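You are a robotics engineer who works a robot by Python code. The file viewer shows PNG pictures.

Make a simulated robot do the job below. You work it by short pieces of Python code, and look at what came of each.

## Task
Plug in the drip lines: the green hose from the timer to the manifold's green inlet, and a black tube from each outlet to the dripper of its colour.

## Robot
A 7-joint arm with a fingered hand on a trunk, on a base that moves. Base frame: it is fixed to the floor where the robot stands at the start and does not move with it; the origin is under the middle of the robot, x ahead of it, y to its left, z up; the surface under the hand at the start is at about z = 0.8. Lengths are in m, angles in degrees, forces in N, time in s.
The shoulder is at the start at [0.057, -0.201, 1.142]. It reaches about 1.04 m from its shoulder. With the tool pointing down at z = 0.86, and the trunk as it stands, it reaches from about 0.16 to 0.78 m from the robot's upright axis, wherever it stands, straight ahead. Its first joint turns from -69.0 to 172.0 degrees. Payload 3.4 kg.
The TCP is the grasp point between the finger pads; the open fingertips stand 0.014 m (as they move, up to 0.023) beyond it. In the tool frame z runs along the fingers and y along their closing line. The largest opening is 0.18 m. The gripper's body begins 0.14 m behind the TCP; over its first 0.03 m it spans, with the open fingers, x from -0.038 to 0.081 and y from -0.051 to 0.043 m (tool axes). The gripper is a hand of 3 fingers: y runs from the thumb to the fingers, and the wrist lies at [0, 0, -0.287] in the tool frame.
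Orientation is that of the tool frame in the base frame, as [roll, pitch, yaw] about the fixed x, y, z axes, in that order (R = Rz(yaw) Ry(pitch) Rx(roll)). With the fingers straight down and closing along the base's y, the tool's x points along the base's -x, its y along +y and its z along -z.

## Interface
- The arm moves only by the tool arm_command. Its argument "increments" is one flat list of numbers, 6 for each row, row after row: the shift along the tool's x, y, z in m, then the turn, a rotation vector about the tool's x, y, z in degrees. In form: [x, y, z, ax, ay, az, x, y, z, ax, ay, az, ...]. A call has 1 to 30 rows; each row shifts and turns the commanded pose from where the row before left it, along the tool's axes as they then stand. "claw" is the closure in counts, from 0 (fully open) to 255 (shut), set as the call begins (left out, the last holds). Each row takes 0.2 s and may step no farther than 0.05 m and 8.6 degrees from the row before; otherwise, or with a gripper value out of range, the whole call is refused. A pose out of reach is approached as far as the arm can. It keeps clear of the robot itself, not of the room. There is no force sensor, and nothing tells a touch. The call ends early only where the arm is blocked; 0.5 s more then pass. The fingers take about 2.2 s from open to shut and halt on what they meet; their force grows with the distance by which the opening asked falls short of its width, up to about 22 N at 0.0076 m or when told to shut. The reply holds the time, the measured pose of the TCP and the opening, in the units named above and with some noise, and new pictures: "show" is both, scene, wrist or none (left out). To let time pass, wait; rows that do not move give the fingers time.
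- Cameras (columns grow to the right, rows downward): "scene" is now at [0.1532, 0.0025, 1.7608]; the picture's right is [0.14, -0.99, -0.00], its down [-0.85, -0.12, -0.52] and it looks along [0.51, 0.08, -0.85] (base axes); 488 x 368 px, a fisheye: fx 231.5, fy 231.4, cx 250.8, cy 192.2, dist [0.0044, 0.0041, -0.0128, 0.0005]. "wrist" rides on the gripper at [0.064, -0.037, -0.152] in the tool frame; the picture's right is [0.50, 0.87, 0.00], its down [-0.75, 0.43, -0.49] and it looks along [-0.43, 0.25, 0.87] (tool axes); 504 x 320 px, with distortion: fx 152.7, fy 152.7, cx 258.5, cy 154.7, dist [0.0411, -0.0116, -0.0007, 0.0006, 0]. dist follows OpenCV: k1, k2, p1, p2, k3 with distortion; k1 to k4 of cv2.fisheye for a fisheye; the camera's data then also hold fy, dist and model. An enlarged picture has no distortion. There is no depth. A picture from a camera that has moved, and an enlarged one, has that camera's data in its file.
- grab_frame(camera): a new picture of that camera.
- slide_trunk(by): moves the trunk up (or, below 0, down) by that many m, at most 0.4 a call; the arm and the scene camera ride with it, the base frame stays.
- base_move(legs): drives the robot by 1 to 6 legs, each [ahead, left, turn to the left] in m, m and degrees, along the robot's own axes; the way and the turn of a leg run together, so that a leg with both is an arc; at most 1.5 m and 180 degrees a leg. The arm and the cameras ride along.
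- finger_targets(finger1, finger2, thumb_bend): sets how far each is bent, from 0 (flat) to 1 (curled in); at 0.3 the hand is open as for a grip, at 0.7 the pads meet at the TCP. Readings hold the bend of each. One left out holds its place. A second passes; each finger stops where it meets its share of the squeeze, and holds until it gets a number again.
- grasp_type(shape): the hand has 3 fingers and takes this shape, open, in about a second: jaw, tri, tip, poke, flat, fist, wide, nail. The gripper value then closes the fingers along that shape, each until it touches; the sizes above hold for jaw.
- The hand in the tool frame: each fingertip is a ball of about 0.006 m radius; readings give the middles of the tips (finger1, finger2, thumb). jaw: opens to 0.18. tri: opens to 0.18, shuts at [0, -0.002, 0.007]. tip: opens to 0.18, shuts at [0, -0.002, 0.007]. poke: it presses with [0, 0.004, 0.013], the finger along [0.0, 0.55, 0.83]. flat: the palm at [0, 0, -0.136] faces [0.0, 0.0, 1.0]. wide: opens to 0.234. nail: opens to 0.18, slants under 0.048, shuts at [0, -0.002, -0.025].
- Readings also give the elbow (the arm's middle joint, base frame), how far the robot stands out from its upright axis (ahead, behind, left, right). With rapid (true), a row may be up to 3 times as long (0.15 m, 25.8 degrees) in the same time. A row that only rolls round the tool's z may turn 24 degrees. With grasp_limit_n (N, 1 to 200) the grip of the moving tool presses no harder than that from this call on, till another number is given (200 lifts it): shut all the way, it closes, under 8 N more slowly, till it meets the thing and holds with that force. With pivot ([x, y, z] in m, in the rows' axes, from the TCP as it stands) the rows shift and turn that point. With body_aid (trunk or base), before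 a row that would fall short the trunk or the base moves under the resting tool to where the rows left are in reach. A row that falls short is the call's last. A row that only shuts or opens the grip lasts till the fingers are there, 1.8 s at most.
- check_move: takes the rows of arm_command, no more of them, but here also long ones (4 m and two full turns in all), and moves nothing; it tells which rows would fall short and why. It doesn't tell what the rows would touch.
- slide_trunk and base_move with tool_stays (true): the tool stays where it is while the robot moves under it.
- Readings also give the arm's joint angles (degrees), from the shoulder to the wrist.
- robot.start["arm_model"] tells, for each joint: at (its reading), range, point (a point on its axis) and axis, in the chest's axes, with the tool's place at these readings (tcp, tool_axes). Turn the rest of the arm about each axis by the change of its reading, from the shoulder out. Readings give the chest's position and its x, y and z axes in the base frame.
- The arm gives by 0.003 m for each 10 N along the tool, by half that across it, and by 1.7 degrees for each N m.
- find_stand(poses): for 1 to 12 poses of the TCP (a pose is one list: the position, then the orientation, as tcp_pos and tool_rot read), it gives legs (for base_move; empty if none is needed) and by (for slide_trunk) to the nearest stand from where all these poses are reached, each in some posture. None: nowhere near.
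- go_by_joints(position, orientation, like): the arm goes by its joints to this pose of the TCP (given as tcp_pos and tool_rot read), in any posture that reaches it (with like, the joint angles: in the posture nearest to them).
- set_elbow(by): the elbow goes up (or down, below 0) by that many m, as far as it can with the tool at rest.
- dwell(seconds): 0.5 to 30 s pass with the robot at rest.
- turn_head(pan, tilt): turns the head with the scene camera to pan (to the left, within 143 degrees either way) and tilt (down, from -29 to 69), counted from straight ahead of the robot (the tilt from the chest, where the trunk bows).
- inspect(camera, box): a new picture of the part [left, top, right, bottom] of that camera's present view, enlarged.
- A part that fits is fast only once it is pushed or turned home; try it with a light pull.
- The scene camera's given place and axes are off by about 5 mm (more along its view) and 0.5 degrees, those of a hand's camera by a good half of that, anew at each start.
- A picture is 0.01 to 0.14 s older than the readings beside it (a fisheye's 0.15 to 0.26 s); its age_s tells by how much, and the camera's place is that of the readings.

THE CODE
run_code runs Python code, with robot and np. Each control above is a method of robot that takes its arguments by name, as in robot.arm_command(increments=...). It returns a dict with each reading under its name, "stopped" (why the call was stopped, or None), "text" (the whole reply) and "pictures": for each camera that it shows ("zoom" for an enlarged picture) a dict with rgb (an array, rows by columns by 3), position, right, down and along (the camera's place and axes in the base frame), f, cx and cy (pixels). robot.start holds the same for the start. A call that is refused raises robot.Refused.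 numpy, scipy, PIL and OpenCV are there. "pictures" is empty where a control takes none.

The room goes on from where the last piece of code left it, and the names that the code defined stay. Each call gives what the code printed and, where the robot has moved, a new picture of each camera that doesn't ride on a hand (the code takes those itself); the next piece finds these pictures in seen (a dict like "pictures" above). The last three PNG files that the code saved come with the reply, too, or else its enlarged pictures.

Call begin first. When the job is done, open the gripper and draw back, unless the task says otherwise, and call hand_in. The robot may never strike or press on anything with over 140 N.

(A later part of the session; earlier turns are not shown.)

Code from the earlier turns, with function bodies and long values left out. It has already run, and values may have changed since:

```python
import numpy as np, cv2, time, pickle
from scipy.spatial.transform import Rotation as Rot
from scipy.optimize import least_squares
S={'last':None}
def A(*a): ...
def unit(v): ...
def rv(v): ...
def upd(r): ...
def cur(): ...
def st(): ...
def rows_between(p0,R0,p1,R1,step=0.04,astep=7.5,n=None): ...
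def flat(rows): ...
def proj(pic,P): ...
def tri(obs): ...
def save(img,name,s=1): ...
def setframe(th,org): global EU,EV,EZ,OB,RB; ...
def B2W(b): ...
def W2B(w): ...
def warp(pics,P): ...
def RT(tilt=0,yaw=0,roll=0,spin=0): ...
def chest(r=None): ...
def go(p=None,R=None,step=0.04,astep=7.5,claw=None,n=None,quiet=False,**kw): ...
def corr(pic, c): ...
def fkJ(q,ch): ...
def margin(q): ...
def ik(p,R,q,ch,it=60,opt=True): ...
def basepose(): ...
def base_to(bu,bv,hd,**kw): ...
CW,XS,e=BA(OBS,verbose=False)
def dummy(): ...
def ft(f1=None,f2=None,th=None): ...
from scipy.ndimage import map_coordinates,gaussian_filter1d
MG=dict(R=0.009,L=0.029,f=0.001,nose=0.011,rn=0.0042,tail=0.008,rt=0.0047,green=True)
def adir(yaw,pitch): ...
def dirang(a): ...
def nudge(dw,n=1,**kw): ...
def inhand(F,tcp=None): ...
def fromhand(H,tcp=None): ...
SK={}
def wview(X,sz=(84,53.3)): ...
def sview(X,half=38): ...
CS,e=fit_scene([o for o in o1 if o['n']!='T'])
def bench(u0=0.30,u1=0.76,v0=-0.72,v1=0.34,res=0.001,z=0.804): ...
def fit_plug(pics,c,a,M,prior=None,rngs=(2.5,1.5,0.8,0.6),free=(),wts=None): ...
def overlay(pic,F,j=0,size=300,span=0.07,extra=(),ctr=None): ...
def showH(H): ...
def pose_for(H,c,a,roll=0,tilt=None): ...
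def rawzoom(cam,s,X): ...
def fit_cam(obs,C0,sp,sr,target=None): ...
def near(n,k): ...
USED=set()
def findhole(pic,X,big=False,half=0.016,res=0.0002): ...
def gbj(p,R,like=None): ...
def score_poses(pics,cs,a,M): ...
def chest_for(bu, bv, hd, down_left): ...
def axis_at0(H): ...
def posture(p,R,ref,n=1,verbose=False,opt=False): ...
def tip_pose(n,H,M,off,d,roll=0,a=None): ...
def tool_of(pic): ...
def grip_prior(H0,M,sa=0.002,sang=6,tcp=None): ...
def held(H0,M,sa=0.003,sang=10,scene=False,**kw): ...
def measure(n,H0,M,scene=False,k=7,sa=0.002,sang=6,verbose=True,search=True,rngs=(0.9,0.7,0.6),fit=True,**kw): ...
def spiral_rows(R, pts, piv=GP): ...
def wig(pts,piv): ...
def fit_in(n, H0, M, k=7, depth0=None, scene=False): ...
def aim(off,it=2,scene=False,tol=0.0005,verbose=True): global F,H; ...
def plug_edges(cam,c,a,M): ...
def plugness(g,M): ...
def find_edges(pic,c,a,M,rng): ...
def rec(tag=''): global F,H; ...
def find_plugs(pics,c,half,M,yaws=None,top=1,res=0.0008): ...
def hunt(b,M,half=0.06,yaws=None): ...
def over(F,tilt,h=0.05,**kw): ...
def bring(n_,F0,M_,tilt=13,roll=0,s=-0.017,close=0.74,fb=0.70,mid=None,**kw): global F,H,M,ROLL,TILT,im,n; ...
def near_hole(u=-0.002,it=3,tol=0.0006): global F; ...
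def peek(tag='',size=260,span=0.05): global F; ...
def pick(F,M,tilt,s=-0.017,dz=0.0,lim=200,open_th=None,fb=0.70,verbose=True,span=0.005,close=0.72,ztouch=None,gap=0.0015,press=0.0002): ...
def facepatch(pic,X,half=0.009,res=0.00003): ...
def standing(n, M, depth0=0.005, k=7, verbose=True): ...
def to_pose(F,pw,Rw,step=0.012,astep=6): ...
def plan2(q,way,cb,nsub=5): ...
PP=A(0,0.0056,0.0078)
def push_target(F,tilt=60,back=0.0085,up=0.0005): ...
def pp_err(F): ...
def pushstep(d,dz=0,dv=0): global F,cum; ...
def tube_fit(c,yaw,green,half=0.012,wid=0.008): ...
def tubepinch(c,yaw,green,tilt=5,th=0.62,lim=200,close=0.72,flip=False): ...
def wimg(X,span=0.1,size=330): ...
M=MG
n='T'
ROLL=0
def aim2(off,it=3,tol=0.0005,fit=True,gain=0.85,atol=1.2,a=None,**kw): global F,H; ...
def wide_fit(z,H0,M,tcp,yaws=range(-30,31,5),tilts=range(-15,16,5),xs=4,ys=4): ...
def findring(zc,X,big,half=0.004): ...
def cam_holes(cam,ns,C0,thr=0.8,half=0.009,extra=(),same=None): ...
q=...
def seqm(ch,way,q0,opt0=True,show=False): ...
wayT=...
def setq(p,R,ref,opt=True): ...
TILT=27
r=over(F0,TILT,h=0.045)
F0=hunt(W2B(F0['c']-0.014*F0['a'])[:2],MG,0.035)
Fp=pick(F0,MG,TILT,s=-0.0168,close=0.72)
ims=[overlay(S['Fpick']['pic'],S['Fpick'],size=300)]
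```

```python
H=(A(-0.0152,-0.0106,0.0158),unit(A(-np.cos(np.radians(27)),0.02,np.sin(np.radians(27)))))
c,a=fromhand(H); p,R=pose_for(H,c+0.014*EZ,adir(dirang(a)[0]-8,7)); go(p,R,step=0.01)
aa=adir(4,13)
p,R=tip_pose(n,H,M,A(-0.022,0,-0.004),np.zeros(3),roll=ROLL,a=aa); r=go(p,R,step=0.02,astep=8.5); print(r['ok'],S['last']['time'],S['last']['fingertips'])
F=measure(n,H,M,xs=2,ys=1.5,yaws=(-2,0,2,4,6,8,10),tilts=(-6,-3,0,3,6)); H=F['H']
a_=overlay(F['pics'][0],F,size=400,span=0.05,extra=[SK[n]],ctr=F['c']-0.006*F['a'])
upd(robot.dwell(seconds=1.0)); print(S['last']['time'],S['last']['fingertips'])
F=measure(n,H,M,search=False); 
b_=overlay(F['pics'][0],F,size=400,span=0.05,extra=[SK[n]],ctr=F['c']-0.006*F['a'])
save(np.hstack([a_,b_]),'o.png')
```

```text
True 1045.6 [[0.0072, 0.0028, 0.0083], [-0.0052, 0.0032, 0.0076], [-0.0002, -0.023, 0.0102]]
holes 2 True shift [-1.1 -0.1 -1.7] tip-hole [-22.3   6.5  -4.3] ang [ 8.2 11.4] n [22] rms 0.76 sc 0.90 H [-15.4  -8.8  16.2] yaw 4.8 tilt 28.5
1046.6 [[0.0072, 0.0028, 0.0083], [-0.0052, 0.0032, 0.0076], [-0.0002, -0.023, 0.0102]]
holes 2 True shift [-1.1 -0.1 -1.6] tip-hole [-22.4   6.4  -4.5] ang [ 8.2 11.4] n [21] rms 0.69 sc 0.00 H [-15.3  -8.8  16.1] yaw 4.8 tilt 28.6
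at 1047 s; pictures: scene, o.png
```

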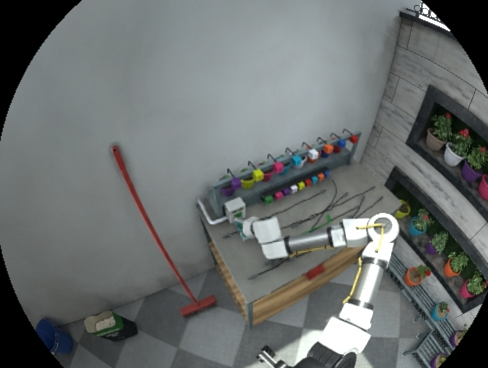

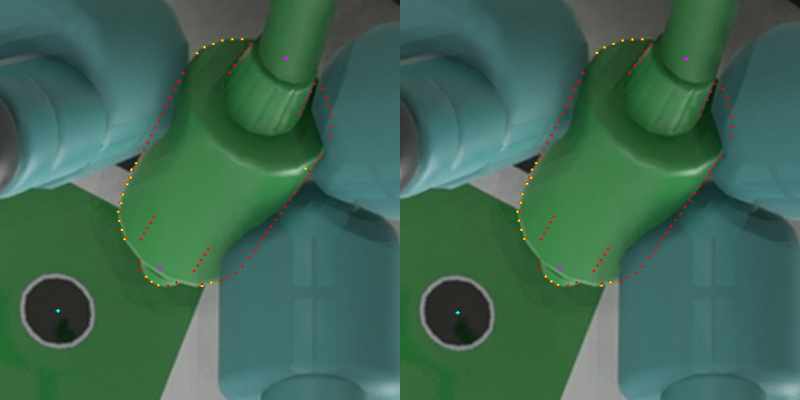

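```python
H=F['H']; aa=adir(2,11)
aim2([-0.009,0,0.0],it=1,fit=False,a=aa)
aim2([-0.0025,0,0.0],it=3,fit=False,a=aa)
a_=overlay(F['pics'][0],F,size=450,span=0.045,extra=[SK[n]],ctr=F['c']-0.004*F['a'])
F2=measure(n,H,M,search=False,rngs=(0.7,0.6)); b_=overlay(F2['pics'][0],F2,size=450,span=0.045,extra=[SK[n]],ctr=F['c']-0.004*F['a'])
save(np.hstack([a_,b_]),'o.png'); st(); print(S['last']['fingertips'],[(q['n'],round(q['sc'],2)) for q in F['ow']])
```

```text
holes 2 True shift [ 0.3 -1.4 -0.3] tip-hole [-8.8 -0.4 -0.5] ang [ 1.8 11. ] n [0] rms 0.00 sc 0.00 H [-15.3  -8.8  16.1] yaw 4.8 tilt 28.6
holes 2 True shift [-0.8 -1.2 -1. ] tip-hole [-2.3  0.4 -0.2] ang [ 1.9 11. ] n [0] rms 0.00 sc 0.00 H [-15.3  -8.8  16.1] yaw 4.8 tilt 28.6
holes 2 True shift [-0.7 -1.  -0.5] tip-hole [-2.2  0.9  1.1] ang [ 2.9 12.6] n [22] rms 0.67 sc 0.00 H [-15.6  -8.7  15.7] yaw 5.8 tilt 27.0
t 1048.0 p [0.6329, 0.2732, 0.8436] rot [177.9, 39.3, -175.2] w 0.0117 q [-32.9, 116.5, 27.2, 120.5, 50.6, -49.1, -3.6] base [-0.1777, 0.399, 20.2] trunk [-0.184, 0.358]
[[0.0072, 0.0028, 0.0083], [-0.0047, 0.0029, 0.0066], [0.0006, -0.0244, 0.0094]] [('T', np.float64(-0.48)), ('G', 0.88)]
at 1049 s; pictures: scene, o.png
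```

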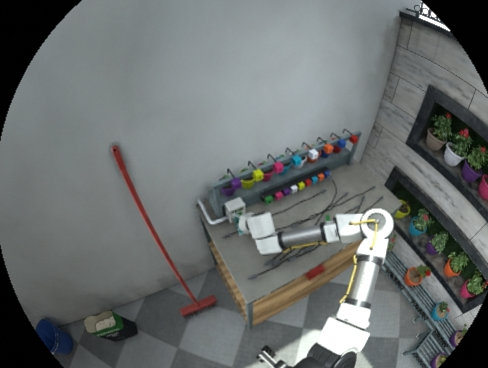

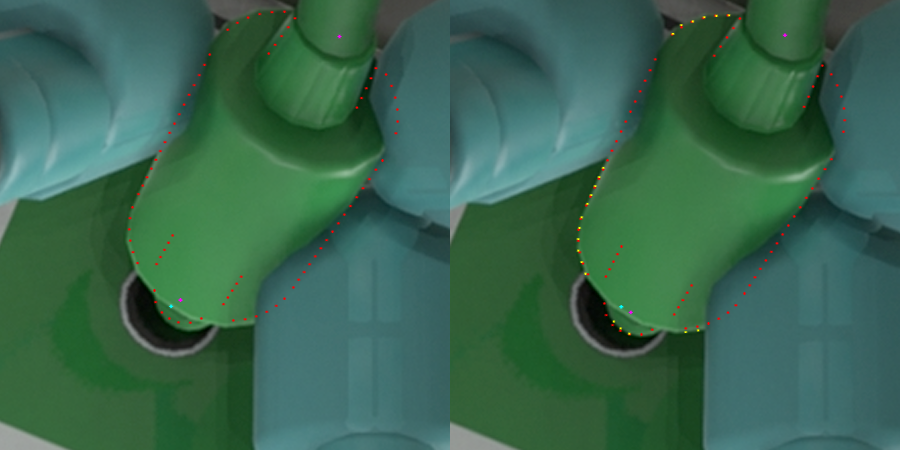

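```python
src='''
def enter(F,way,dv=0,dz=0):
    pt,Rt=F['tcp']; rows=[]
    for u,yw,pch in way:
        a=adir(yw,pch); p,R=pose_for(F['H'],SK[n]+RB@A(u,dv,dz)-M['nose']*a,a,roll=ROLL)
        # keep the roll that the hand has
        w=Rot.from_matrix(R@Rt.T).as_rotvec(); R=Rot.from_rotvec(w-(w@a)*a).as_matrix()@Rt; p=SK[n]+RB@A(u,dv,dz)-M['nose']*a-R@F['H'][0]
        rows+=rows_between(pt,Rt,p,R,0.02,8); pt,Rt=p,R
    upd(robot.arm_command(increments=flat(rows))); return pt,Rt
'''
open('lib18.py','w').write(src); exec(src)
F=F2; H=F['H']
pg,Rg=enter(F,[(-0.001,2.5,12),(0.001,2.5,11.5),(0.0025,2,9),(0.005,1.5,5),(0.008,1,2.5),(0.012,1,2)],dv=-0.0003)
print(S['last']['time'],S['last']['fingertips'])
F=measure(n,H,M,search=False,fit=False); print('lag',(RB.T@(pg-F['tcp'][0])*1000).round(1))
a_=overlay(F['pics'][0],F,size=450,span=0.06,extra=[SK[n]],ctr=F['c']-0.004*F['a'])
zs=sview(SK[n]-0.01*EU,30); b_=overlay(zs,F,None,size=450,span=0.12)
save(np.hstack([a_,b_]),'o.png')
```

```text
1052.6 [[0.0079, 0.004, 0.0073], [-0.0028, 0.0043, 0.007], [-0.0002, -0.0224, 0.0095]]
holes 1 False shift [ 0.4  0.3 -1.6] tip-hole [9.5 0.3 0. ] ang [0.9 2.2] n [0] rms 0.00 sc 0.00 H [-15.6  -8.7  15.7] yaw 5.8 tilt 27.0
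lag [ 2.5 -0.7  0.1]
at 1053 s; pictures: scene, o.png
```

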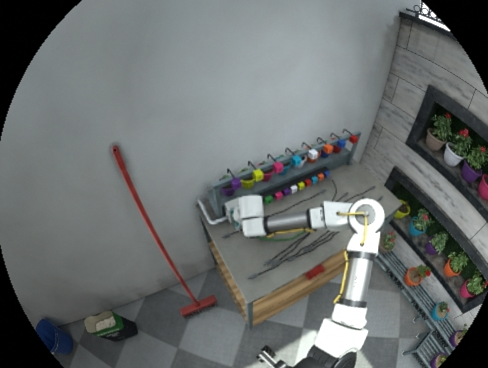

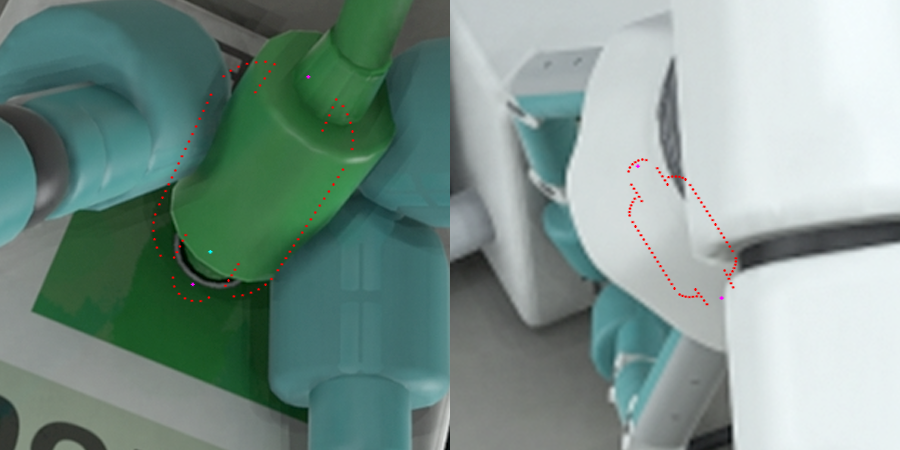

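```python
z=wview(SK[n]-0.012*EU); Q,fr=findring(z,SK[n],True); print(fr,(RB.T@(Q-SK[n])*1000).round(2))
z2=dict(z,position=z['position']-(Q-SK[n])); tcp=tool_of(z2)
def in_hole(z2,M,n,dds=np.arange(0,12.6,0.5)):
    Mx=dict(M,skip=(2,3)); best=(-99,)
    G=np.array([(dd,v,0) for dd in dds for v in (-0.5,0,0.5)])/1000
    for yw in(-9,-6,-3,0,3,6,9):
        for pt in(-6,-3,0,3,6,9,12):
            a=adir(yw,pt); C=SK[n]+(G[:,:1]-M['nose'])*a+G[:,1:2]*EV+G[:,2:]*EZ
            sc=score_poses([z2],C,a,M)-0.004*((yw/3)**2+(pt/3)**2); j=int(np.argmax(sc))
            if sc[j]>best[0]: best=(sc[j],C[j],a)
    def pr(c,a):
        q=c-a*((c-SK[n])@EU)/(a@EU)-SK[n]; y,p=dirang(a); return [q@EV/0.0005,q[2]/0.0002,y/6,p/5]
    F=fit_plug([z2],best[1],best[2],Mx,rngs=(1.0,0.7,0.6),prior=pr); F['tip']=RB.T@(F['c']+M['nose']*F['a']-SK[n]); F['tcp']=tool_of(z2); F['H']=inhand(F,F['tcp']); return F
Fi=in_hole(z2,M,n); print((Fi['tip']*1000).round(1),np.round(dirang(Fi['a']),1),Fi['n'],Fi['rms'],(axis_at0(Fi['H'])*1000).round(1)); showH(Fi['H'])
K=tcp[0]+tcp[1]@A(-0.0294,0.017,-0.0196); print('knuckle gap',((SK[n]-K)@EU-0.0065)*1000)
save(overlay(z2,Fi,size=700,span=0.06,extra=[SK[n]+0.00495*(np.cos(p)*EV+np.sin(p)*EZ) for p in np.arange(0,6.28,0.5)],ctr=Fi['c']-0.008*Fi['a']),'o.png')
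```

```text
0.0 [0. 0. 0.]
[-1.   0.3  0.2] [-1.1 -4.5] [13] 0.6183985242178863 [ 0.  -9.   5.6]
H [-6.6 -8.5 10. ] yaw 3.8 tilt 33.7
knuckle gap -1.3179313799488437
at 1053 s; pictures: o.png
```

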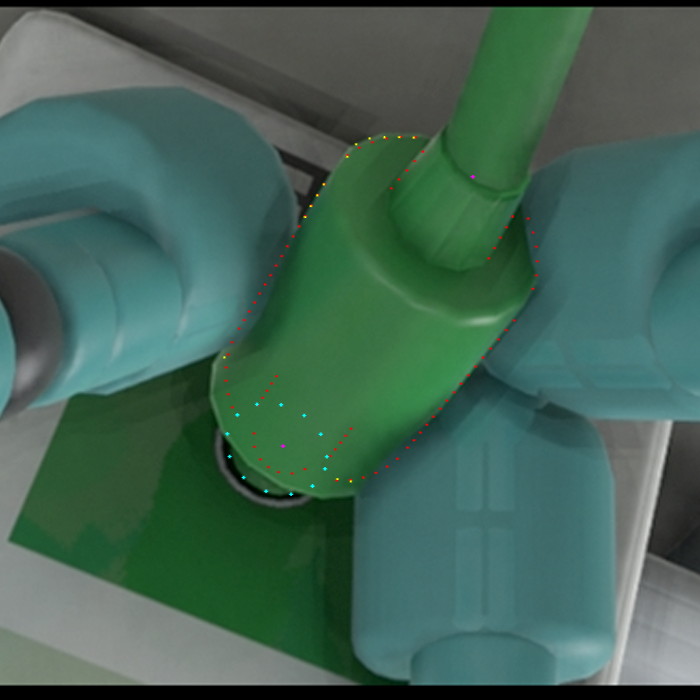

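```python
nudge(-0.002*EU); ims=[wimg(SK[n]-0.015*EU,0.07)]
ft(0.67,0.67,0.58); ims.append(wimg(SK[n]-0.015*EU,0.07)); print(S['last']['fingertips'])
nudge(-0.012*EU+0.02*EZ,2); ims.append(wimg(SK[n]-0.015*EU-0.01*EZ,0.12))
save(np.hstack(ims),'o.png'); st()
```

```text
[[0.0119, 0.0056, 0.0077], [-0.0067, 0.0052, 0.0051], [0.0002, -0.0417, 0.0088]]
t 1055.7 p [0.6356, 0.2732, 0.8688] rot [179.1, 29.1, -176.4] w 0.0327 q [-27.9, 124.6, 29.2, 113.7, 77.9, -52.2, -17.3] base [-0.1775, 0.399, 20.2] trunk [-0.184, 0.358]
at 1056 s; pictures: scene, o.png
```

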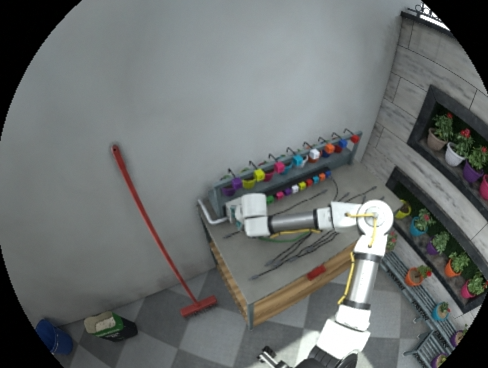

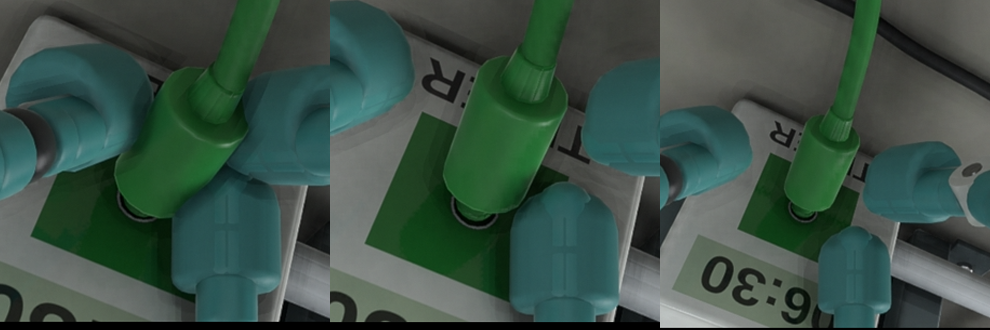

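```python
v=W2B(SK[n])[1]
r=go(B2W([0.62,v,0.90]),RT(38,0,0,-45)); print(r['ok'])
r=go(B2W([0.625,v,0.875]),RT(60,0,0,-90)); print(r['ok']); st()
ft(0.65,0.65,0.58)
src='''
def standing(n,M,k=6,verbose=True,prev=None):
    m=SK[n]-0.02*EU; ns=[n]+[q for q in near(n,18) if q not in USED and q!=n][:k]
    w=robot.grab_frame(camera='wrist')['pictures']['wrist']; zw=rawzoom('wrist',corr(w,CW),m)
    ow=cam_holes('wrist',ns,CW,0.86,extra=[zw],same=zw); cw,ew=fit_cam(ow,CW,0.0012,0.12,n) if ow else (CW,None)
    pw=corr(zw,cw); tcp=tool_of(pw); Mx=dict(M,skip=(2,3)); best=(-99,)
    G=np.array([(dd,v,z) for dd in np.arange(0,13.6,1) for v in np.arange(-1.5,1.6,0.75) for z in (0,)])/1000
    for yw in(-9,-6,-3,0,3,6,9):
        for pt in(-3,0,3,6,9,12):
            a=adir(yw,pt); C=SK[n]+(G[:,:1]-M['nose'])*a+G[:,1:2]*EV+G[:,2:]*EZ
            sc=score_poses([pw],C,a,M)-0.006*((yw/3)**2+(pt/3)**2+(G[:,1]/0.001)**2); j=int(np.argmax(sc))
            if sc[j]>best[0]: best=(sc[j],C[j],a)
    def pr(c,a):
        q=c-a*((c-SK[n])@EU)/(a@EU)-SK[n]; y,p=dirang(a)
        return [q@EV/0.0008,q[2]/0.0003,y/5,p/4]
    hole=S.get('hole'); S['hole']=SK[n]
    F=fit_plug([pw],best[1],best[2],Mx,rngs=(1.0,0.7,0.6),prior=pr); S['hole']=hole
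    F['sc']=best[0]; F['tcp']=tcp; F['tip']=RB.T@(F['c']+M['nose']*F['a']-SK[n]); F['d']=tcp[0]-cur()[0]; F['ow']=ow; F['gap']=-(F['c']-SK[n])@EU
    if verbose: print('standing',n,'gap %.1f'%(F['gap']*1000),'tip',(F['tip']*1000).round(1),np.round(dirang(F['a']),1),F['n'],'sc %.2f rms %.2f'%(F['sc'],F['rms']),'holes',len(ow),n in [q['n'] for q in ow],'d',(RB.T@F['d']*1000).round(1))
    return F
'''
open('lib19.py','w').write(src); exec(src)
F=standing(n,M); print(pp_err(F)*1000)
a_=overlay(F['pics'][0],F,size=450,span=0.07,extra=[SK[n]])
zs=sview(SK[n]-0.02*EU,30); b_=overlay(zs,F,None,size=450,span=0.12)
save(np.hstack([a_,b_]),'o.png')
```

```text
True
True
t 1059.6 p [0.5888, 0.2547, 0.8762] rot [-119.9, 0.0, -81.0] w 0.0292 q [-20.1, 104.1, 5.4, 132.9, 7.2, -53.3, -75.5] base [-0.1776, 0.3989, 20.2] trunk [-0.184, 0.358]
standing T gap 10.4 tip [ 1.3 -0.1  0.3] [6.7 3.4] [48] sc 0.96 rms 1.09 holes 1 False d [ 2.3  1.4 -0.2]
[-33.9905   9.8145  29.1954]
at 1061 s; pictures: scene, o.png
```

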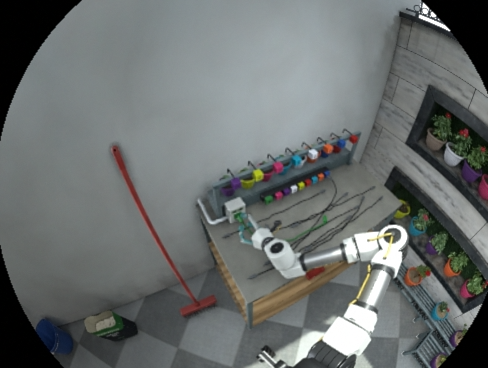

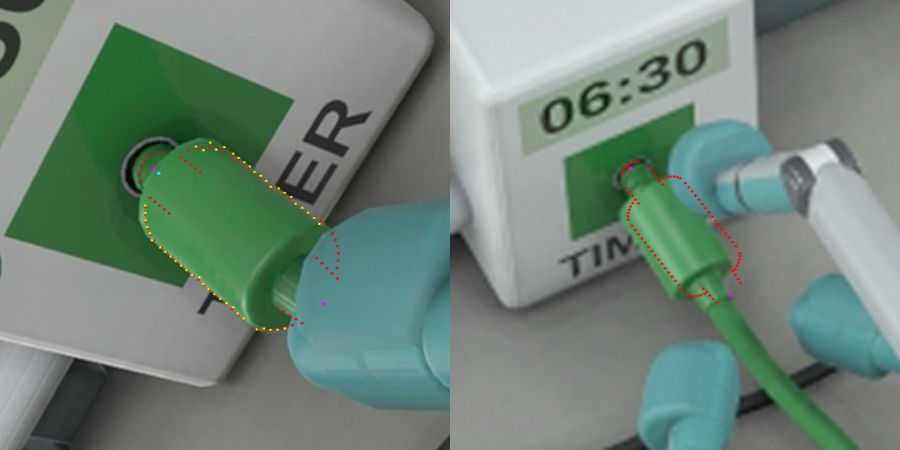

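```python
src='''
def findring(zc,X,big,half=0.004,white=False):
    r0=0.0053 if big else 0.00387; res=0.0001; k=int((half+r0+0.002)/res); gs=np.arange(-k,k+1)*res
    px=np.linalg.norm(X-zc['position'])/zc['f']; w=max(0.0006,2.2*px)
    g=warp([zc],X+gs[None,:,None]*EV+gs[:,None,None]*EZ).astype(np.float32); g=cv2.GaussianBlur(g,(0,0),1.0); mn=g.min(-1); mx=g.max(-1)
    neu=(mx-mn<(12+0.3*mx if px<0.0002 else 20+0.5*mx)).astype(np.float32); ph=np.radians(np.arange(0,360,7.5)); h=int(half/res); acc=np.zeros((2*h+1,2*h+1))
    def sh(im,r,p):
        dx=int(round(r*np.cos(p)/res)); dy=int(round(r*np.sin(p)/res)); return im[k+dy-h:k+dy+h+1,k+dx-h:k+dx+h+1]
    for p in ph:
        lo=sh(mn,r0-w,p) if white else np.maximum(sh(mn,r0-w,p),sh(mn,r0+w,p))
        acc+=np.clip((sh(mn,r0,p)-lo)/(10+0.6*lo),0,1)*sh(neu,r0,p)*(sh(mx,r0-w,p)<90 if white else 1)
    iy,ix=np.unravel_index(np.argmax(acc),acc.shape); q=A(ix-h,iy-h)*res; ph=np.radians(np.arange(0,360,4)); rr=np.linspace(-1.4*w,1.4*w,29)
    for it in range(2):
        D=np.stack([np.cos(ph),np.sin(ph)],1); P=(q+(r0+rr)[None,:,None]*D[:,None])/res+k; rm=lambda im:cv2.remap(im,P[...,0].astype(np.float32),P[...,1].astype(np.float32),cv2.INTER_LINEAR)
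        pr=rm(mn); pk=pr[:,8:21].max(1)
        if white:
            lo=pr[:,1:6].min(1); ok=(pk-lo>30)&(lo<70); gr=np.gradient(pr,axis=1)[:,2:18].clip(0)**3; e=(gr*rr[2:18]).sum(1)/(gr.sum(1)+1e-9)+0.00033
        else:
            lo=np.maximum(pr[:,:8].min(1),pr[:,21:].min(1)); ok=(pk-lo>10+0.25*lo)&(rm(neu)[:,10:19].max(1)>0.5)
            wt=np.clip(pr-(0.5*lo+0.5*pk)[:,None],0,None)[:,4:25]; e=(wt*rr[4:25]).sum(1)/(wt.sum(1)+1e-9)
        if ok.sum()<15: return X,0.0
        e=e[ok]; Dk=D[ok]
        s=least_squares(lambda x:np.append((Dk@x[:2]+x[2]-e*1000)/0.08,x[2]/0.015),np.zeros(3),loss='soft_l1'); q=q+s.x[:2]/1000
    good=np.abs(s.fun[:-1])<2.5
    return X+q[0]*EV+q[1]*EZ,good.sum()/len(ph)
def cam_holes(cam,ns,C0,thr=0.8,half=0.009,extra=(),same=None):
    s=robot.grab_frame(camera=cam)['pictures'][cam]; sc_=corr(s,C0); zs=list(extra); out=[]
    for n in ns:
        z=None
        if (SK[n]-sc_['position'])@sc_['along']<0.3*np.linalg.norm(SK[n]-sc_['position']): continue
        for zz in zs:
            H,W=zz['rgb'].shape[:2]; uv=proj(corr(zz,C0),SK[n])
            if 45<uv[0]<W-45 and 45<uv[1]<H-45: z=zz
        if z is None:
            z=rawzoom(cam,sc_,SK[n])
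            if z is None: continue
            if same is not None: z.update({k:same[k] for k in('position','right','down','along')})
            zs.append(z)
        zc=corr(z,C0); Q,sc,img=findhole(zc,SK[n],n in 'TG',half=half+0.008)
        ok=sc>thr and np.linalg.norm(Q-SK[n])<0.007
        if not ok and cam=='wrist' and np.linalg.norm(SK[n]-sc_['position'])<0.26:
            Q,fr=findring(zc,SK[n],n in 'TG',white='white' in n); ok=fr>=0.28; sc=-fr
        if ok: out.append(dict(n=n,pic={k:v for k,v in z.items() if k!='rgb'},uv=proj(zc,Q),sc=sc,Q=Q))
    return out
def scene_pic(n,m,k=7):
    ns=[q for q in near(n,18) if q not in USED and q!=n][:k]
    s=robot.grab_frame(camera='scene')['pictures']['scene']; zs=rawzoom('scene',corr(s,CS),m)
    os_=cam_holes('scene',ns,CS,0.78,extra=[zs],same=zs); cs,es=fit_cam(os_,CS,0.002,0.1,None) if os_ else (CS,None); z=corr(zs,cs); z['nh']=len(os_); return z
def standing(n,M,k=6,verbose=True,scene=False):
    m=SK[n]-0.02*EU; ns=[n]+[q for q in near(n,18) if q not in USED and q!=n][:k]
    w=robot.grab_frame(camera='wrist')['pictures']['wrist']; zw=rawzoom('wrist',corr(w,CW),m)
    ow=cam_holes('wrist',ns,CW,0.86,extra=[zw],same=zw); cw,ew=fit_cam(ow,CW,0.0012,0.12,n) if ow else (CW,None)
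    pw=corr(zw,cw); tcp=tool_of(pw); Mx=dict(M,skip=(2,3)); best=(-99,); pics=[pw]+([scene_pic(n,m)] if scene else [])
    G=np.array([(dd,v,z) for dd in np.arange(0,13.6,1) for v in np.arange(-1.5,1.6,0.75) for z in (0,)])/1000
    for yw in(-9,-6,-3,0,3,6,9):
        for pt in(-3,0,3,6,9,12):
            a=adir(yw,pt); C=SK[n]+(G[:,:1]-M['nose'])*a+G[:,1:2]*EV+G[:,2:]*EZ
            sc=score_poses(pics,C,a,M)-0.006*((yw/3)**2+(pt/3)**2+(G[:,1]/0.001)**2); j=int(np.argmax(sc))
            if sc[j]>best[0]: best=(sc[j],C[j],a)
    def pr(c,a):
        q=c-a*((c-SK[n])@EU)/(a@EU)-SK[n]; y,p=dirang(a)
        return [q@EV/0.0008,q[2]/0.0003,y/5,p/4]
    F=fit_plug(pics,best[1],best[2],Mx,rngs=(1.0,0.7,0.6),prior=pr)
    F['sc']=best[0]; F['tcp']=tcp; F['tip']=RB.T@(F['c']+M['nose']*F['a']-SK[n]); F['d']=tcp[0]-cur()[0]; F['ow']=ow; F['gap']=-(F['c']-SK[n])@EU
    if verbose: print('standing',n,'gap %.1f'%(F['gap']*1000),'tip',(F['tip']*1000).round(1),np.round(dirang(F['a']),1),F['n'],'sc %.2f rms %.2f'%(F['sc'],F['rms']),'holes',len(ow),n in [q['n'] for q in ow],'d',(RB.T@F['d']*1000).round(1))
    return F
'''
open('lib19.py','w').write(src); exec(src)
F=standing(n,M); print(pp_err(F)*1000,[(q['n'],round(q['sc'],2)) for q in F['ow']])
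F=standing(n,M,scene=True); print(pp_err(F)*1000,F['pics'][1]['nh'])
ring=[SK[n]+0.0053*(np.cos(p)*EV+np.sin(p)*EZ) for p in np.arange(0,6.28,0.7)]
a_=overlay(F['pics'][0],F,size=450,span=0.07,extra=ring)
b_=overlay(F['pics'][1],F,1,size=450,span=0.08,extra=ring)
save(np.hstack([a_,b_]),'o.png')
```

```text
standing T gap 12.3 tip [-0.6 -0.4  0.2] [6.5 3.4] [45] sc 0.94 rms 0.99 holes 2 True d [ 0.6  1.3 -0.5]
[-33.782    9.6536  28.9865] [('T', np.float64(-0.6)), ('Dpurple', 0.91)]
standing T gap 11.7 tip [-0.  -1.   0.5] [5.  4.8] [49, 14] sc 1.50 rms 1.10 holes 2 True d [ 0.6  1.3 -0.5]
[-33.849    8.4505  30.513 ] 7
at 1061 s; pictures: o.png
```

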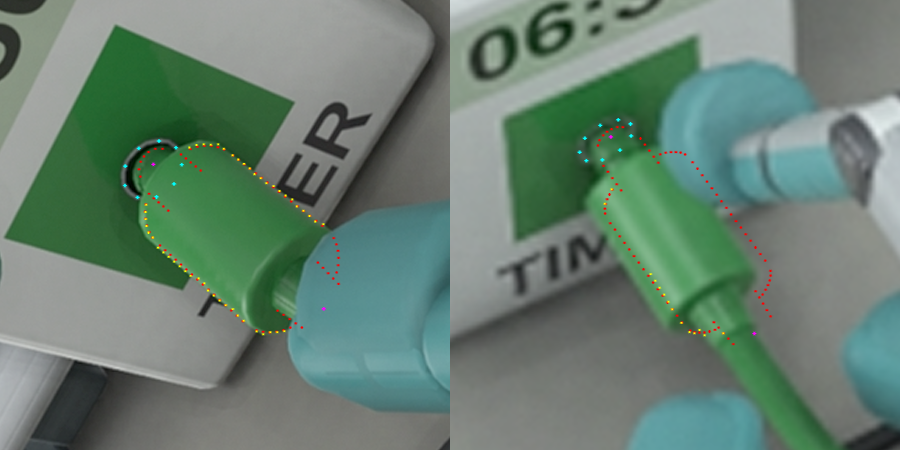

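```python
pics=F['pics']; d=unit(F['c']-pics[0]['position']); best=(-9,)
for yw in (-3,0,3,6,9):
    for pt in (0,3,6,9,12):
        a=adir(yw,pt); C=np.array([F['c']-0.014*F['a']+0.014*a+t*d for t in np.arange(-0.002,0.012,0.001)])
        sc=score_poses(pics,C,a,M); j=int(np.argmax(sc))
        if sc[j]>best[0]: best=(sc[j],C[j],a)
F3=fit_plug(pics,best[1],best[2],dict(M,skip=(2,3)),rngs=(1.2,0.8,0.6)); print(best[0],F3['n'],F3['rms'],(RB.T@(F3['c']+M['nose']*F3['a']-SK[n])*1000).round(1),np.round(dirang(F3['a']),1),F3['sd'])
a_=overlay(pics[0],F3,size=450,span=0.07,extra=ring); b_=overlay(pics[1],F3,1,size=450,span=0.08,extra=ring)
save(np.hstack([a_,b_]),'o.png')
```

```text
1.6030457131564617 [47, 18] 1.024189097556263 [-0.3 -2.3  6.1] [ 1.8 18.9] [0.214  0.0879 0.2307 0.2528 0.8223]
at 1061 s; pictures: o.png
```

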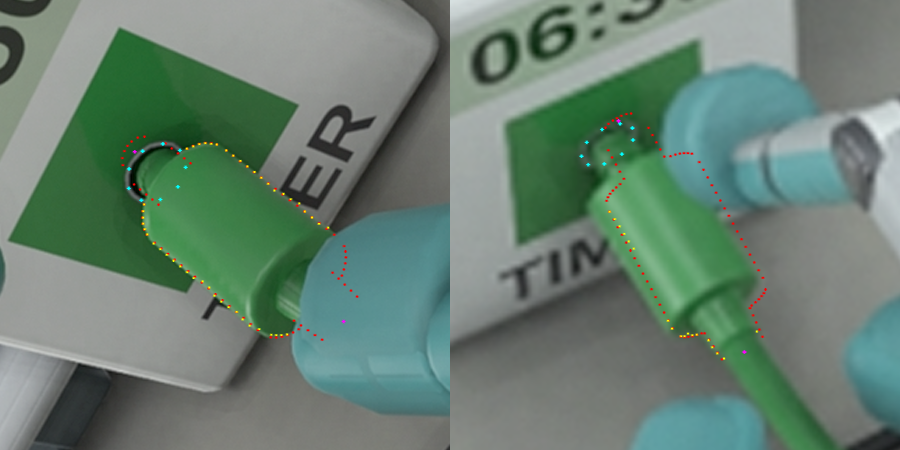

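```python
def ovinv(pic,F,px,size,span,ctr=None):
    m=F['c']-0.01*F['a'] if ctr is None else ctr; u0=proj(pic,m); sc=pic['f']/((m-pic['position'])@pic['along']); k=size/(span*sc)
    return (np.array(px,float)-size/2)/k+u0
Xr,e1=tri([(pics[0],ovinv(pics[0],F3,(294,282),450,0.07)),(pics[1],ovinv(pics[1],F3,(712-450,296),450,0.08))])
Xf,e2=tri([(pics[0],ovinv(pics[0],F3,(185,190),450,0.07)),(pics[1],ovinv(pics[1],F3,(624-450,182),450,0.08))])
print((RB.T@(Xr-SK[n])*1000).round(1),np.round(e1,4),(RB.T@(Xf-SK[n])*1000).round(1),np.round(e2,4),dirang(unit(Xf-Xr)),np.linalg.norm(Xf-Xr))
F4=dict(c=(Xf+Xr)/2+0.014*unit(Xf-Xr),a=unit(Xf-Xr),M=M)
a_=overlay(pics[0],F4,None,size=450,span=0.07,extra=ring); b_=overlay(pics[1],F4,None,size=450,span=0.08,extra=ring)
save(np.hstack([a_,b_]),'o.png')
```

```text
[-34.5  -3.1  -6.6] [0.0004 0.0004] [-6.  -0.3 -3.2] [0.0008 0.0008] (np.float64(5.49251727295582), np.float64(6.767863781874107)) 0.028876234217482404
at 1061 s; pictures: o.png
```

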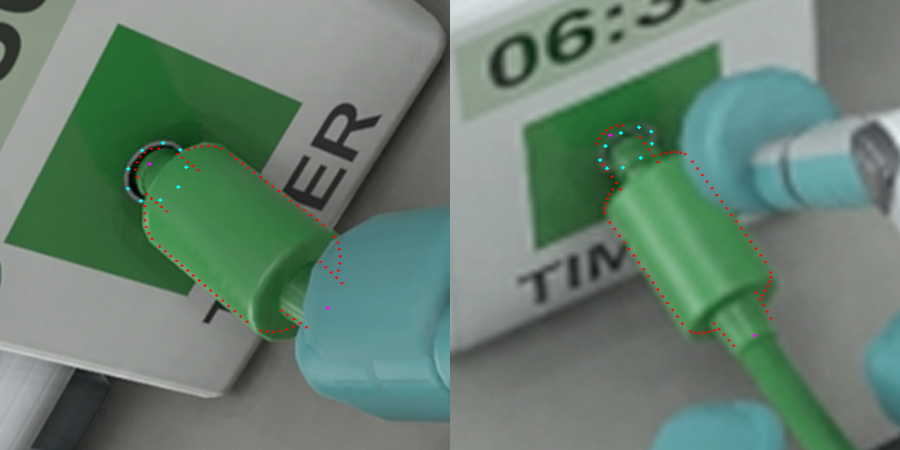

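```python
def refit(pics,c,a,n,M,sq=0.0012):
    def pr(c,a):
        q=c-a*((c-SK[n])@EU)/(a@EU)-SK[n]; y,p=dirang(a); return [q@EV/sq,(q[2]+0.0006)/sq,y/8,(p-3)/6]
    F=fit_plug(pics,c,a,dict(M,skip=(2,3)),rngs=(1.0,0.7,0.6),prior=pr); F['tcp']=tool_of(pics[0]); F['tip']=RB.T@(F['c']+M['nose']*F['a']-SK[n]); F['gap']=-(F['c']-SK[n])@EU
    print('refit',F['n'],'rms %.2f'%F['rms'],'front',(RB.T@(F['c']-SK[n])*1000).round(1),'rear',(RB.T@(F['c']-M['L']*F['a']-SK[n])*1000).round(1),np.round(dirang(F['a']),1)); return F
F5=refit(pics,F4['c'],F4['a'],n,M)
p,R=push_target(F5,back=0.014); to_pose(F5,p+0.006*EZ,R)
F=standing(n,M,scene=True); pics2=F['pics']
F6=refit([pics2[0],pics[0],pics2[1],pics[1]],F5['c'],F5['a'],n,M); print(pp_err(F6)*1000)
T_=[F6['tcp'][0]+F6['tcp'][1]@np.array(t) for t in S['last']['fingertips']]
a_=overlay(pics2[0],F6,0,size=450,span=0.08,extra=ring+T_); b_=overlay(pics2[1],F6,2,size=450,span=0.09,extra=ring+T_)
save(np.hstack([a_,b_]),'o.png')
```

```text
refit [47, 40] rms 1.15 front [-7.9 -0.6 -1.4] rear [-35.1  -2.8  -7.6] [ 4.8 12.7]
standing T gap 9.4 tip [ 2.1 -0.9  1. ] [ 3.5 11.3] [58, 14] sc 2.07 rms 1.09 holes 1 True d [-0.4  0.6 -0.6]
refit [59, 47, 43, 49] rms 1.16 front [-8.7 -0.8 -0.9] rear [-35.8  -3.   -7.9] [ 4.5 14.6]
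[-11.5477  -0.2406   7.45  ]
at 1062 s; pictures: scene, o.png
```

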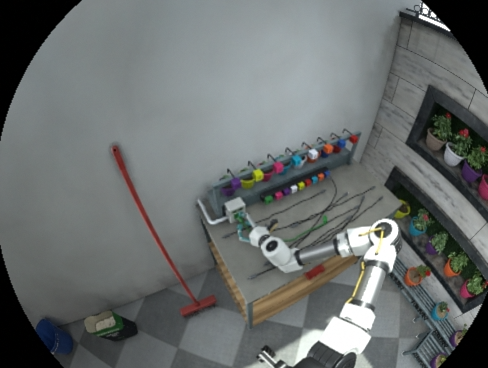

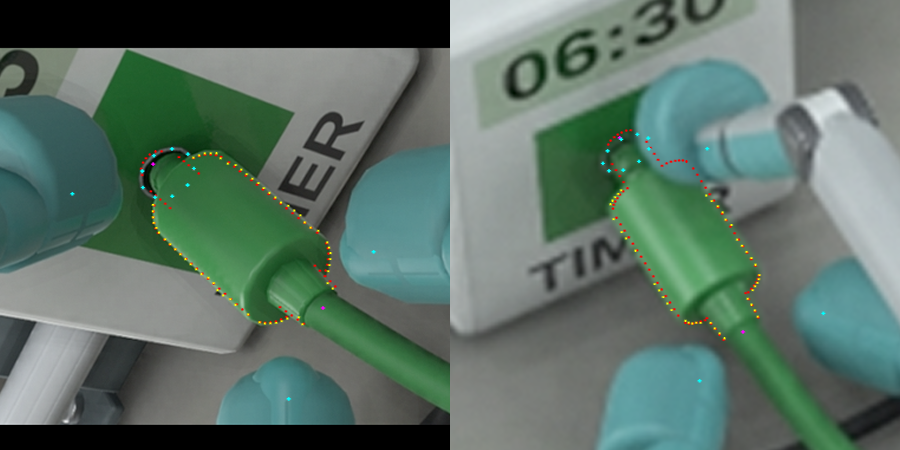

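```python
F=F6; p,R=push_target(F,back=0.0078,up=0.0); to_pose(F,p,R,step=0.005)
def relook(F,n,M,scene=True,keep=()):
    m=SK[n]-0.02*EU; ns=[n]+[q for q in near(n,18) if q not in USED and q!=n][:6]
    w=robot.grab_frame(camera='wrist')['pictures']['wrist']; zw=rawzoom('wrist',corr(w,CW),m)
    ow=cam_holes('wrist',ns,CW,0.86,extra=[zw],same=zw); cw,ew=fit_cam(ow,CW,0.0012,0.12,n) if ow else (CW,None)
    pics=[corr(zw,cw)]+([scene_pic(n,m)] if scene else [])
    if F is None: return pics
    return refit(pics+list(keep),F['c'],F['a'],n,M)
F=relook(F,n,M,keep=[pics2[0],pics[0]]); e=pp_err(F); print(e*1000)
if abs(e[1])>0.0008 or abs(e[2])>0.0008 or abs(e[0]+0.0075)>0.0012:
    lf=unit(np.cross(EZ,F['a'])); nudge(0.9*((-0.0075-e[0])*F['a']-e[1]*lf-e[2]*np.cross(F['a'],lf))); F=relook(F,n,M,keep=[pics2[0],pics[0]]); e=pp_err(F); print(e*1000)
ft(0.69,0.69,None); print(S['last']['fingertips'])
F=relook(F,n,M); print(pp_err(F)*1000)
def two(F,size=400,span=0.08):
    T_=[F['tcp'][0]+F['tcp'][1]@np.array(t) for t in S['last']['fingertips']]
    return np.hstack([overlay(F['pics'][j],F,j,size=size,span=span,extra=T_) for j in range(min(2,len(F['pics'])))])
save(two(F),'o.png')
```

```text
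refit [60, 24, 60, 48] rms 1.19 front [-10.3  -2.2   1. ] rear [-36.9  -3.2  -7.7] [ 2.2 18.1]
[-6.9928 -0.2489  0.3538]
[[0.0079, 0.0032, 0.0058], [-0.0086, 0.0046, 0.0067], [0.0004, -0.0361, 0.007]]
refit [42, 11] rms 0.99 front [-10.2  -2.4   1.3] rear [-37.4  -3.2  -5.3] [ 1.7 13.6]
[-7.3553 -0.4579 -2.826 ]
at 1064 s; pictures: scene, o.png
```

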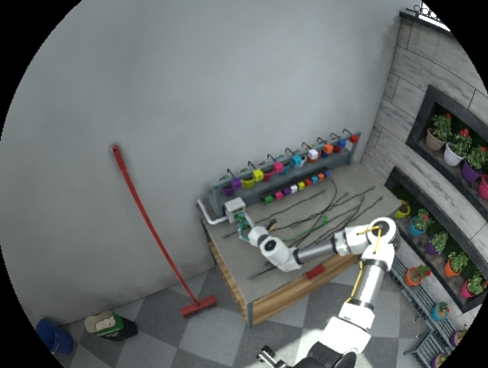

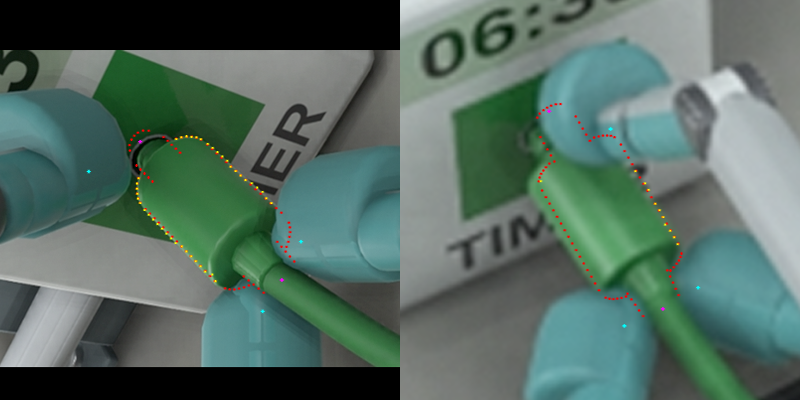

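```python
def pp_pos(F): return RB.T@(F['tcp'][0]+F['tcp'][1]@PP-SK[n])
q=pp_pos(F); print((q*1000).round(1))
nudge(RB@A(0.003,-q[1],-q[2]+0.0003),3)
pk=relook(None,n,M); tcp=tool_of(pk[0]); print((pp_pos(dict(tcp=tcp))*1000).round(1),S['last']['fingertips'])
F=refit(pk[:1],SK[n]-0.008*EU,adir(0,2),n,M,sq=0.0004); F['pics']=pk; F['E'].append([])
save(two(F),'o.png')
```

```text
[-43.9  -3.8  -9.8]
[-40.9   0.1  -0.6] [[0.0078, 0.005, 0.0075], [-0.0094, 0.0064, 0.008], [0.0004, -0.0361, 0.007]]
refit [38] rms 1.01 front [-9.2 -0.   1.3] rear [-36.9  -2.7   3.8] [ 5.5 -5.2]
at 1066 s; pictures: scene, o.png
```

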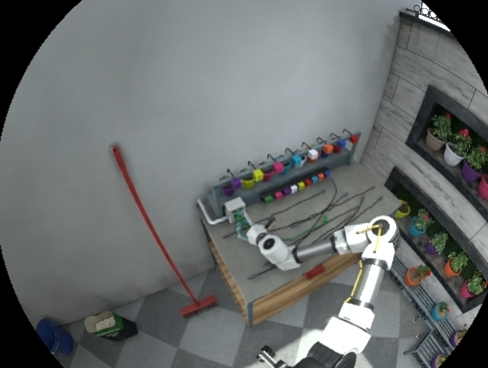

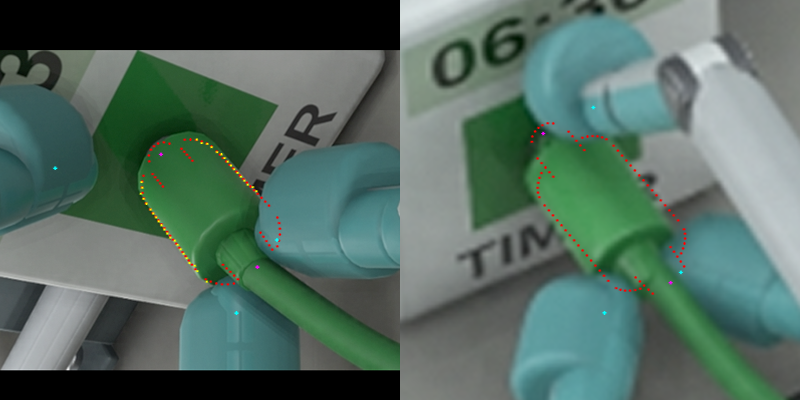

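```python
def sq_edges(z,X):
    out={}
    for nm,(d,t) in dict(top=(EZ,EV),left=(EV,EZ),right=(-EV,EZ),bot=(-EZ,EV)).items():
        rr=np.arange(0.013,0.027,0.00005); g=warp([z],X+np.arange(-0.014,0.0141,0.001)[:,None,None]*t+rr[None,:,None]*d).astype(np.float32); es=[]
        for row in g:
            m=gaussian_filter1d(row[:,2],2); gr=np.gradient(m); j=int(np.argmax(gr))
            if 25<j<len(rr)-25:
                i_,o_=row[j-20],row[j+16]
                if i_[1]>1.25*i_[2] and i_[1]>1.25*i_[0] and o_.max()-o_.min()<0.12*o_.max() and o_.min()>70: es.append(rr[j])
        if len(es)>=4: out[nm]=(float(np.median(es)),len(es))
    return out
for z in (pics[0],pics2[0],pk[0],pk[1],pics[1]): print({k:(round(v[0]*1000,2),v[1]) for k,v in sq_edges(z,SK['T']).items()})
dummy()
```

```text
{'top': (19.3, 29), 'left': (19.15, 29), 'right': (19.45, 29)}
{'top': (19.27, 8), 'left': (19.2, 24), 'right': (19.5, 29), 'bot': (18.9, 4)}
{'top': (19.15, 13), 'left': (19.65, 29), 'right': (19.15, 29), 'bot': (19.07, 10)}
{'left': (19.4, 15)}
{'left': (19.4, 21)}
at 1066 s; pictures: d.png
```

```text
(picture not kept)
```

```python
_cam_holes=cam_holes
def cam_holes(cam,ns,C0,thr=0.8,half=0.009,extra=(),same=None):
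    out=_cam_holes(cam,ns,C0,thr,half,extra,same)
    if cam=='wrist' and ns and ns[0]=='T' and len(extra) and 'T' not in [q['n'] for q in out]:
        z=extra[0]; zc=corr(z,C0); e=sq_edges(zc,SK['T'])
        dv=[e[k][0]*s-r*s for k,s,r in (('left',1,0.01918),('right',-1,0.01948)) if k in e]; dz=[e[k][0]*s-r*s for k,s,r in (('top',1,0.0193),('bot',-1,0.019)) if k in e]
        if dv and dz:
            Q=SK['T']+np.mean(dv)*EV+np.mean(dz)*EZ; out.insert(0,dict(n='T',pic={k:v for k,v in z.items() if k!='rgb'},uv=proj(zc,Q),sc=0,Q=Q))
    return out
ims=[]; cum=0; q0_=pp_pos(dict(tcp=tool_of(relook(None,n,M,scene=False)[0]))); print((q0_*1000).round(1))
def pushstep(d,dz=0,dv=0,size=330):
    global F,cum
    nudge(d*EU+dz*EZ+dv*EV,max(1,int(np.ceil(abs(d)/0.004)))); cum+=d
    F=standing(n,M); q=pp_pos(F); print('  cmd %.1f lag %.1f pp'%(cum*1000,(cum-q[0]+q0_[0])*1000),(q*1000).round(1),S['last']['fingertips'][:2])
    ims.append(overlay(F['pics'][0],F,size=size,span=0.07))
pushstep(0.004,0.0004); pushstep(0.004); pushstep(0.004)
save(np.hstack(ims),'o.png')
```

```text
[-40.9   0.6  -1. ]
standing T gap 4.4 tip [ 7.4 -0.9  0.3] [-2.8 -0.6] [43] sc 0.68 rms 1.16 holes 1 True d [-0.6  0.2 -0.4]
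  cmd 4.0 lag 0.6 pp [-37.4  -0.8  -0.3] [[0.0079, 0.0073, 0.0064], [-0.0096, 0.0066, 0.007]]
standing T gap 8.0 tip [ 3.6  0.8 -0. ] [ 7.1 -5.1] [30] sc 0.43 rms 1.00 holes 1 True d [-0.3  0.8 -1.6]
  cmd 8.0 lag 2.8 pp [-35.6   0.4  -0.5] [[0.011, 0.0058, 0.0078], [-0.006, 0.0067, 0.0066]]
standing T gap 9.8 tip [1.9 0.7 0.2] [ 3.5 -1.6] [25] sc 0.48 rms 0.86 holes 1 True d [-1.2  0.4 -2.4]
  cmd 12.0 lag 3.5 pp [-32.3  -0.5  -0.4] [[0.0069, 0.0093, 0.0074], [-0.0086, 0.0079, 0.0074]]
at 1068 s; pictures: scene, o.png
```

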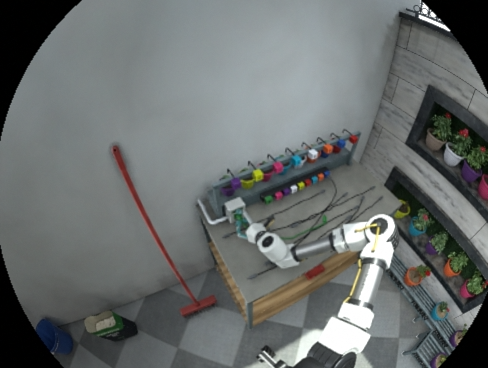

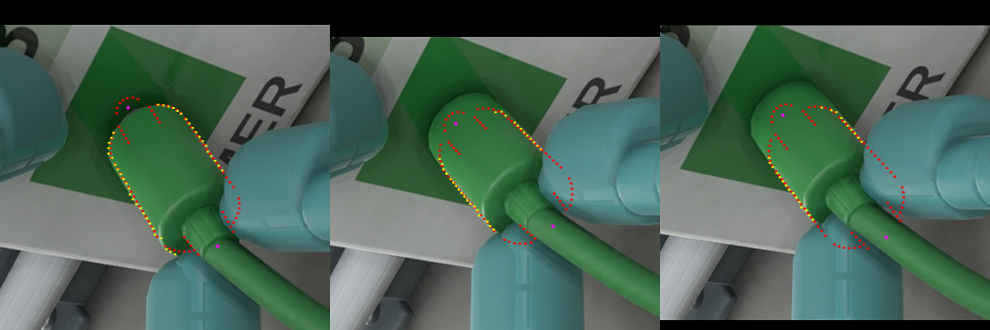

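```python
ims=[]
def flush(F,size=330):
    return overlay(F['pics'][0],dict(c=SK[n].copy(),a=EU,M=M),None,size=size,span=0.07)
pushstep(0.0035); ims[-1]=flush(F)
nudge(-0.009*EU,3); ft(0.65,0.65,None)
F=standing(n,M); ims.append(flush(F)); print((pp_pos(F)*1000).round(1))
nudge(-0.015*EU+0.01*EZ,2); zs=scene_pic(n,SK[n]-0.02*EU); ims.append(overlay(zs,dict(c=SK[n].copy(),a=EU,M=M),None,size=330,span=0.08))
save(np.hstack(ims),'o.png')
```

```text
standing T gap 7.6 tip [ 4.2  0.9 -0. ] [ 3.7 -3.4] [31] sc 0.47 rms 1.11 holes 1 True d [-0.4  1.1 -1.2]
  cmd 15.5 lag 5.9 pp [-31.2   0.6  -0.9] [[0.0086, 0.008, 0.0059], [-0.0083, 0.0075, 0.0073]]
standing T gap 4.4 tip [ 7.2 -0.5 -0.3] [ 3.6 -8. ] [55] sc 0.90 rms 1.10 holes 1 True d [-1.4  0.7 -1.1]
[-33.7  -0.7   0.4]
at 1073 s; pictures: scene, o.png
```

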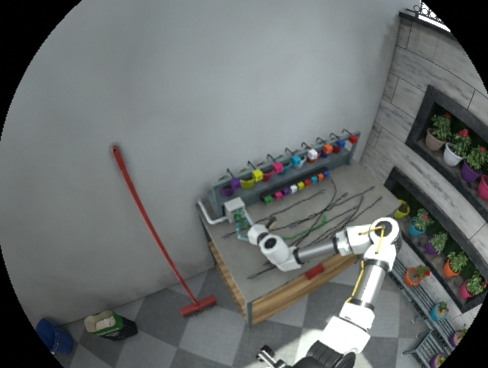

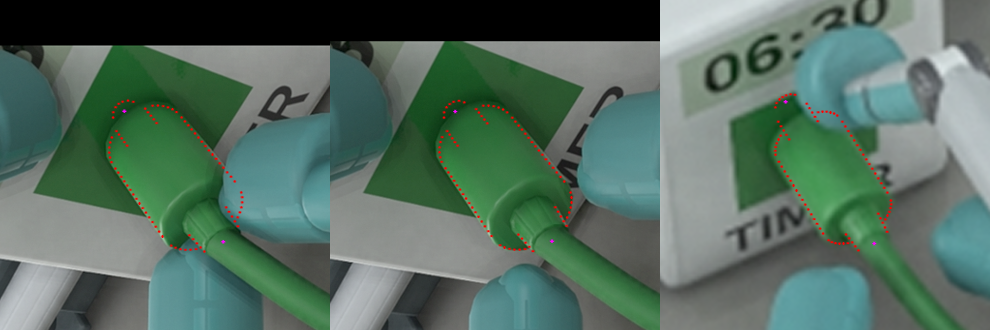

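```python
USED.add('T')
r=go(B2W([0.58,0.16,0.92]),RT(45,0,0,-80)); 
r=go(B2W([0.50,0.2,0.98]),RT(30,0,0,-60)); print(r['ok']); st()
save(bench(),'o.png')
def wayfor(b,yaw,sock,tilt=40):
    s=W2B(SK[sock]); b=A(b[0],b[1],0.818)
    return [(B2W(b+A(0,0,0.06)),RT(tilt,yaw,0,-90)),(B2W(b),RT(tilt,yaw,0,-90)),(B2W((b+s)/2+A(-0.05,0,0.02)),RT(tilt+10,yaw/2,0,-90)),(B2W(s+A(-0.05,0,0)),RT(tilt+10,0,0,-90)),(B2W(s+A(-0.035,0,0)),RT(60,0,0,-90))]
for q0 in ([0,110,10,120,60,-70,-60],[30,100,-30,110,-40,60,0],[30,100,-30,110,40,-60,0]):
  for bu,bv in ((-0.11,0.42),(-0.05,0.3),(-0.11,0.2),(0,0.42),(-0.11,0.0)):
    m,e,qs=seqm(chest_for(bu,bv,10,0.183),wayfor((0.49,-0.2),-80,'G'),q0); print(bu,bv,round(m),round(e,3),qs[0].round(),qs[-1].round())
```

```text
True
t 1075.4 p [0.4654, 0.2761, 0.9792] rot [-153.6, 14.7, -108.0] w 0.0324 q [9.5, 119.3, 17.8, 140.3, 89.7, -65.0, -76.1] base [-0.1777, 0.399, 20.2] trunk [-0.183, 0.359]
-0.11 0.42 16 0.0 [  7. 112. -13. 113.  66. -82. -60.] [ 20.  97. -36. 111.   5. -25. -84.]
-0.05 0.3 0 0.017 [  6. 118. -10. 134.  71. -87. -41.] [ -5. 103. -16. 129.  -3. -45. -70.]
-0.11 0.2 5 0.0 [-21. 128.  20. 127.  81. -90. -33.] [-38. 123.  16. 123.   4. -52. -56.]
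0 0.42 2 0.0 [ 41. 118. -48. 131.  62. -81. -57.] [ 58. 109. -81. 124. -15. -25. -68.]
-0.11 0.0 0 0.01 [-40. 147.  48. 122.  98. -98. -15.] [-62. 143.  48. 120.  20. -74. -59.]
-0.11 0.42 22 0.0 [   2.  115.   -4.   92. -106.   78.  100.] [   5.  102.   -8.  101. -135.   22.   62.]
-0.05 0.3 8 0.0 [   2.  120.   -1.  112. -103.   86.  119.] [  -8.  110.    5.  125. -156.   43.   96.]
-0.11 0.2 11 0.0 [-23. 129.  24. 105. -97.  89. 127.] [ -35.  129.   30.  117. -153.   50.  109.]
0 0.42 11 0.0 [  34.  119.  -35.  110. -109.   77.  104.] [  43.  111.  -50.  121. -153.   24.   83.]
-0.11 0.0 0 0.019 [-42. 147.  48.  99. -87.  99. 144.] [ -62.  144.   66.  110. -146.   73.  101.]
-0.11 0.42 16 0.0 [  7. 112. -13. 113.  66. -82. -60.] [ 20.  97. -36. 111.   5. -25. -84.]
-0.05 0.3 0 0.017 [  6. 118. -10. 134.  71. -87. -41.] [ -5. 103. -16. 129.  -3. -45. -70.]
-0.11 0.2 5 0.0 [-21. 128.  20. 127.  81. -90. -33.] [-38. 123.  16. 123.   4. -52. -56.]
0 0.42 2 0.0 [ 41. 118. -48. 131.  62. -81. -57.] [ 57. 109. -81. 124. -15. -25. -68.]
-0.11 0.0 0 0.01 [-40. 147.  48. 122.  98. -98. -15.] [-62. 143.  48. 120.  20. -74. -59.]
at 1075 s; pictures: scene, o.png
```

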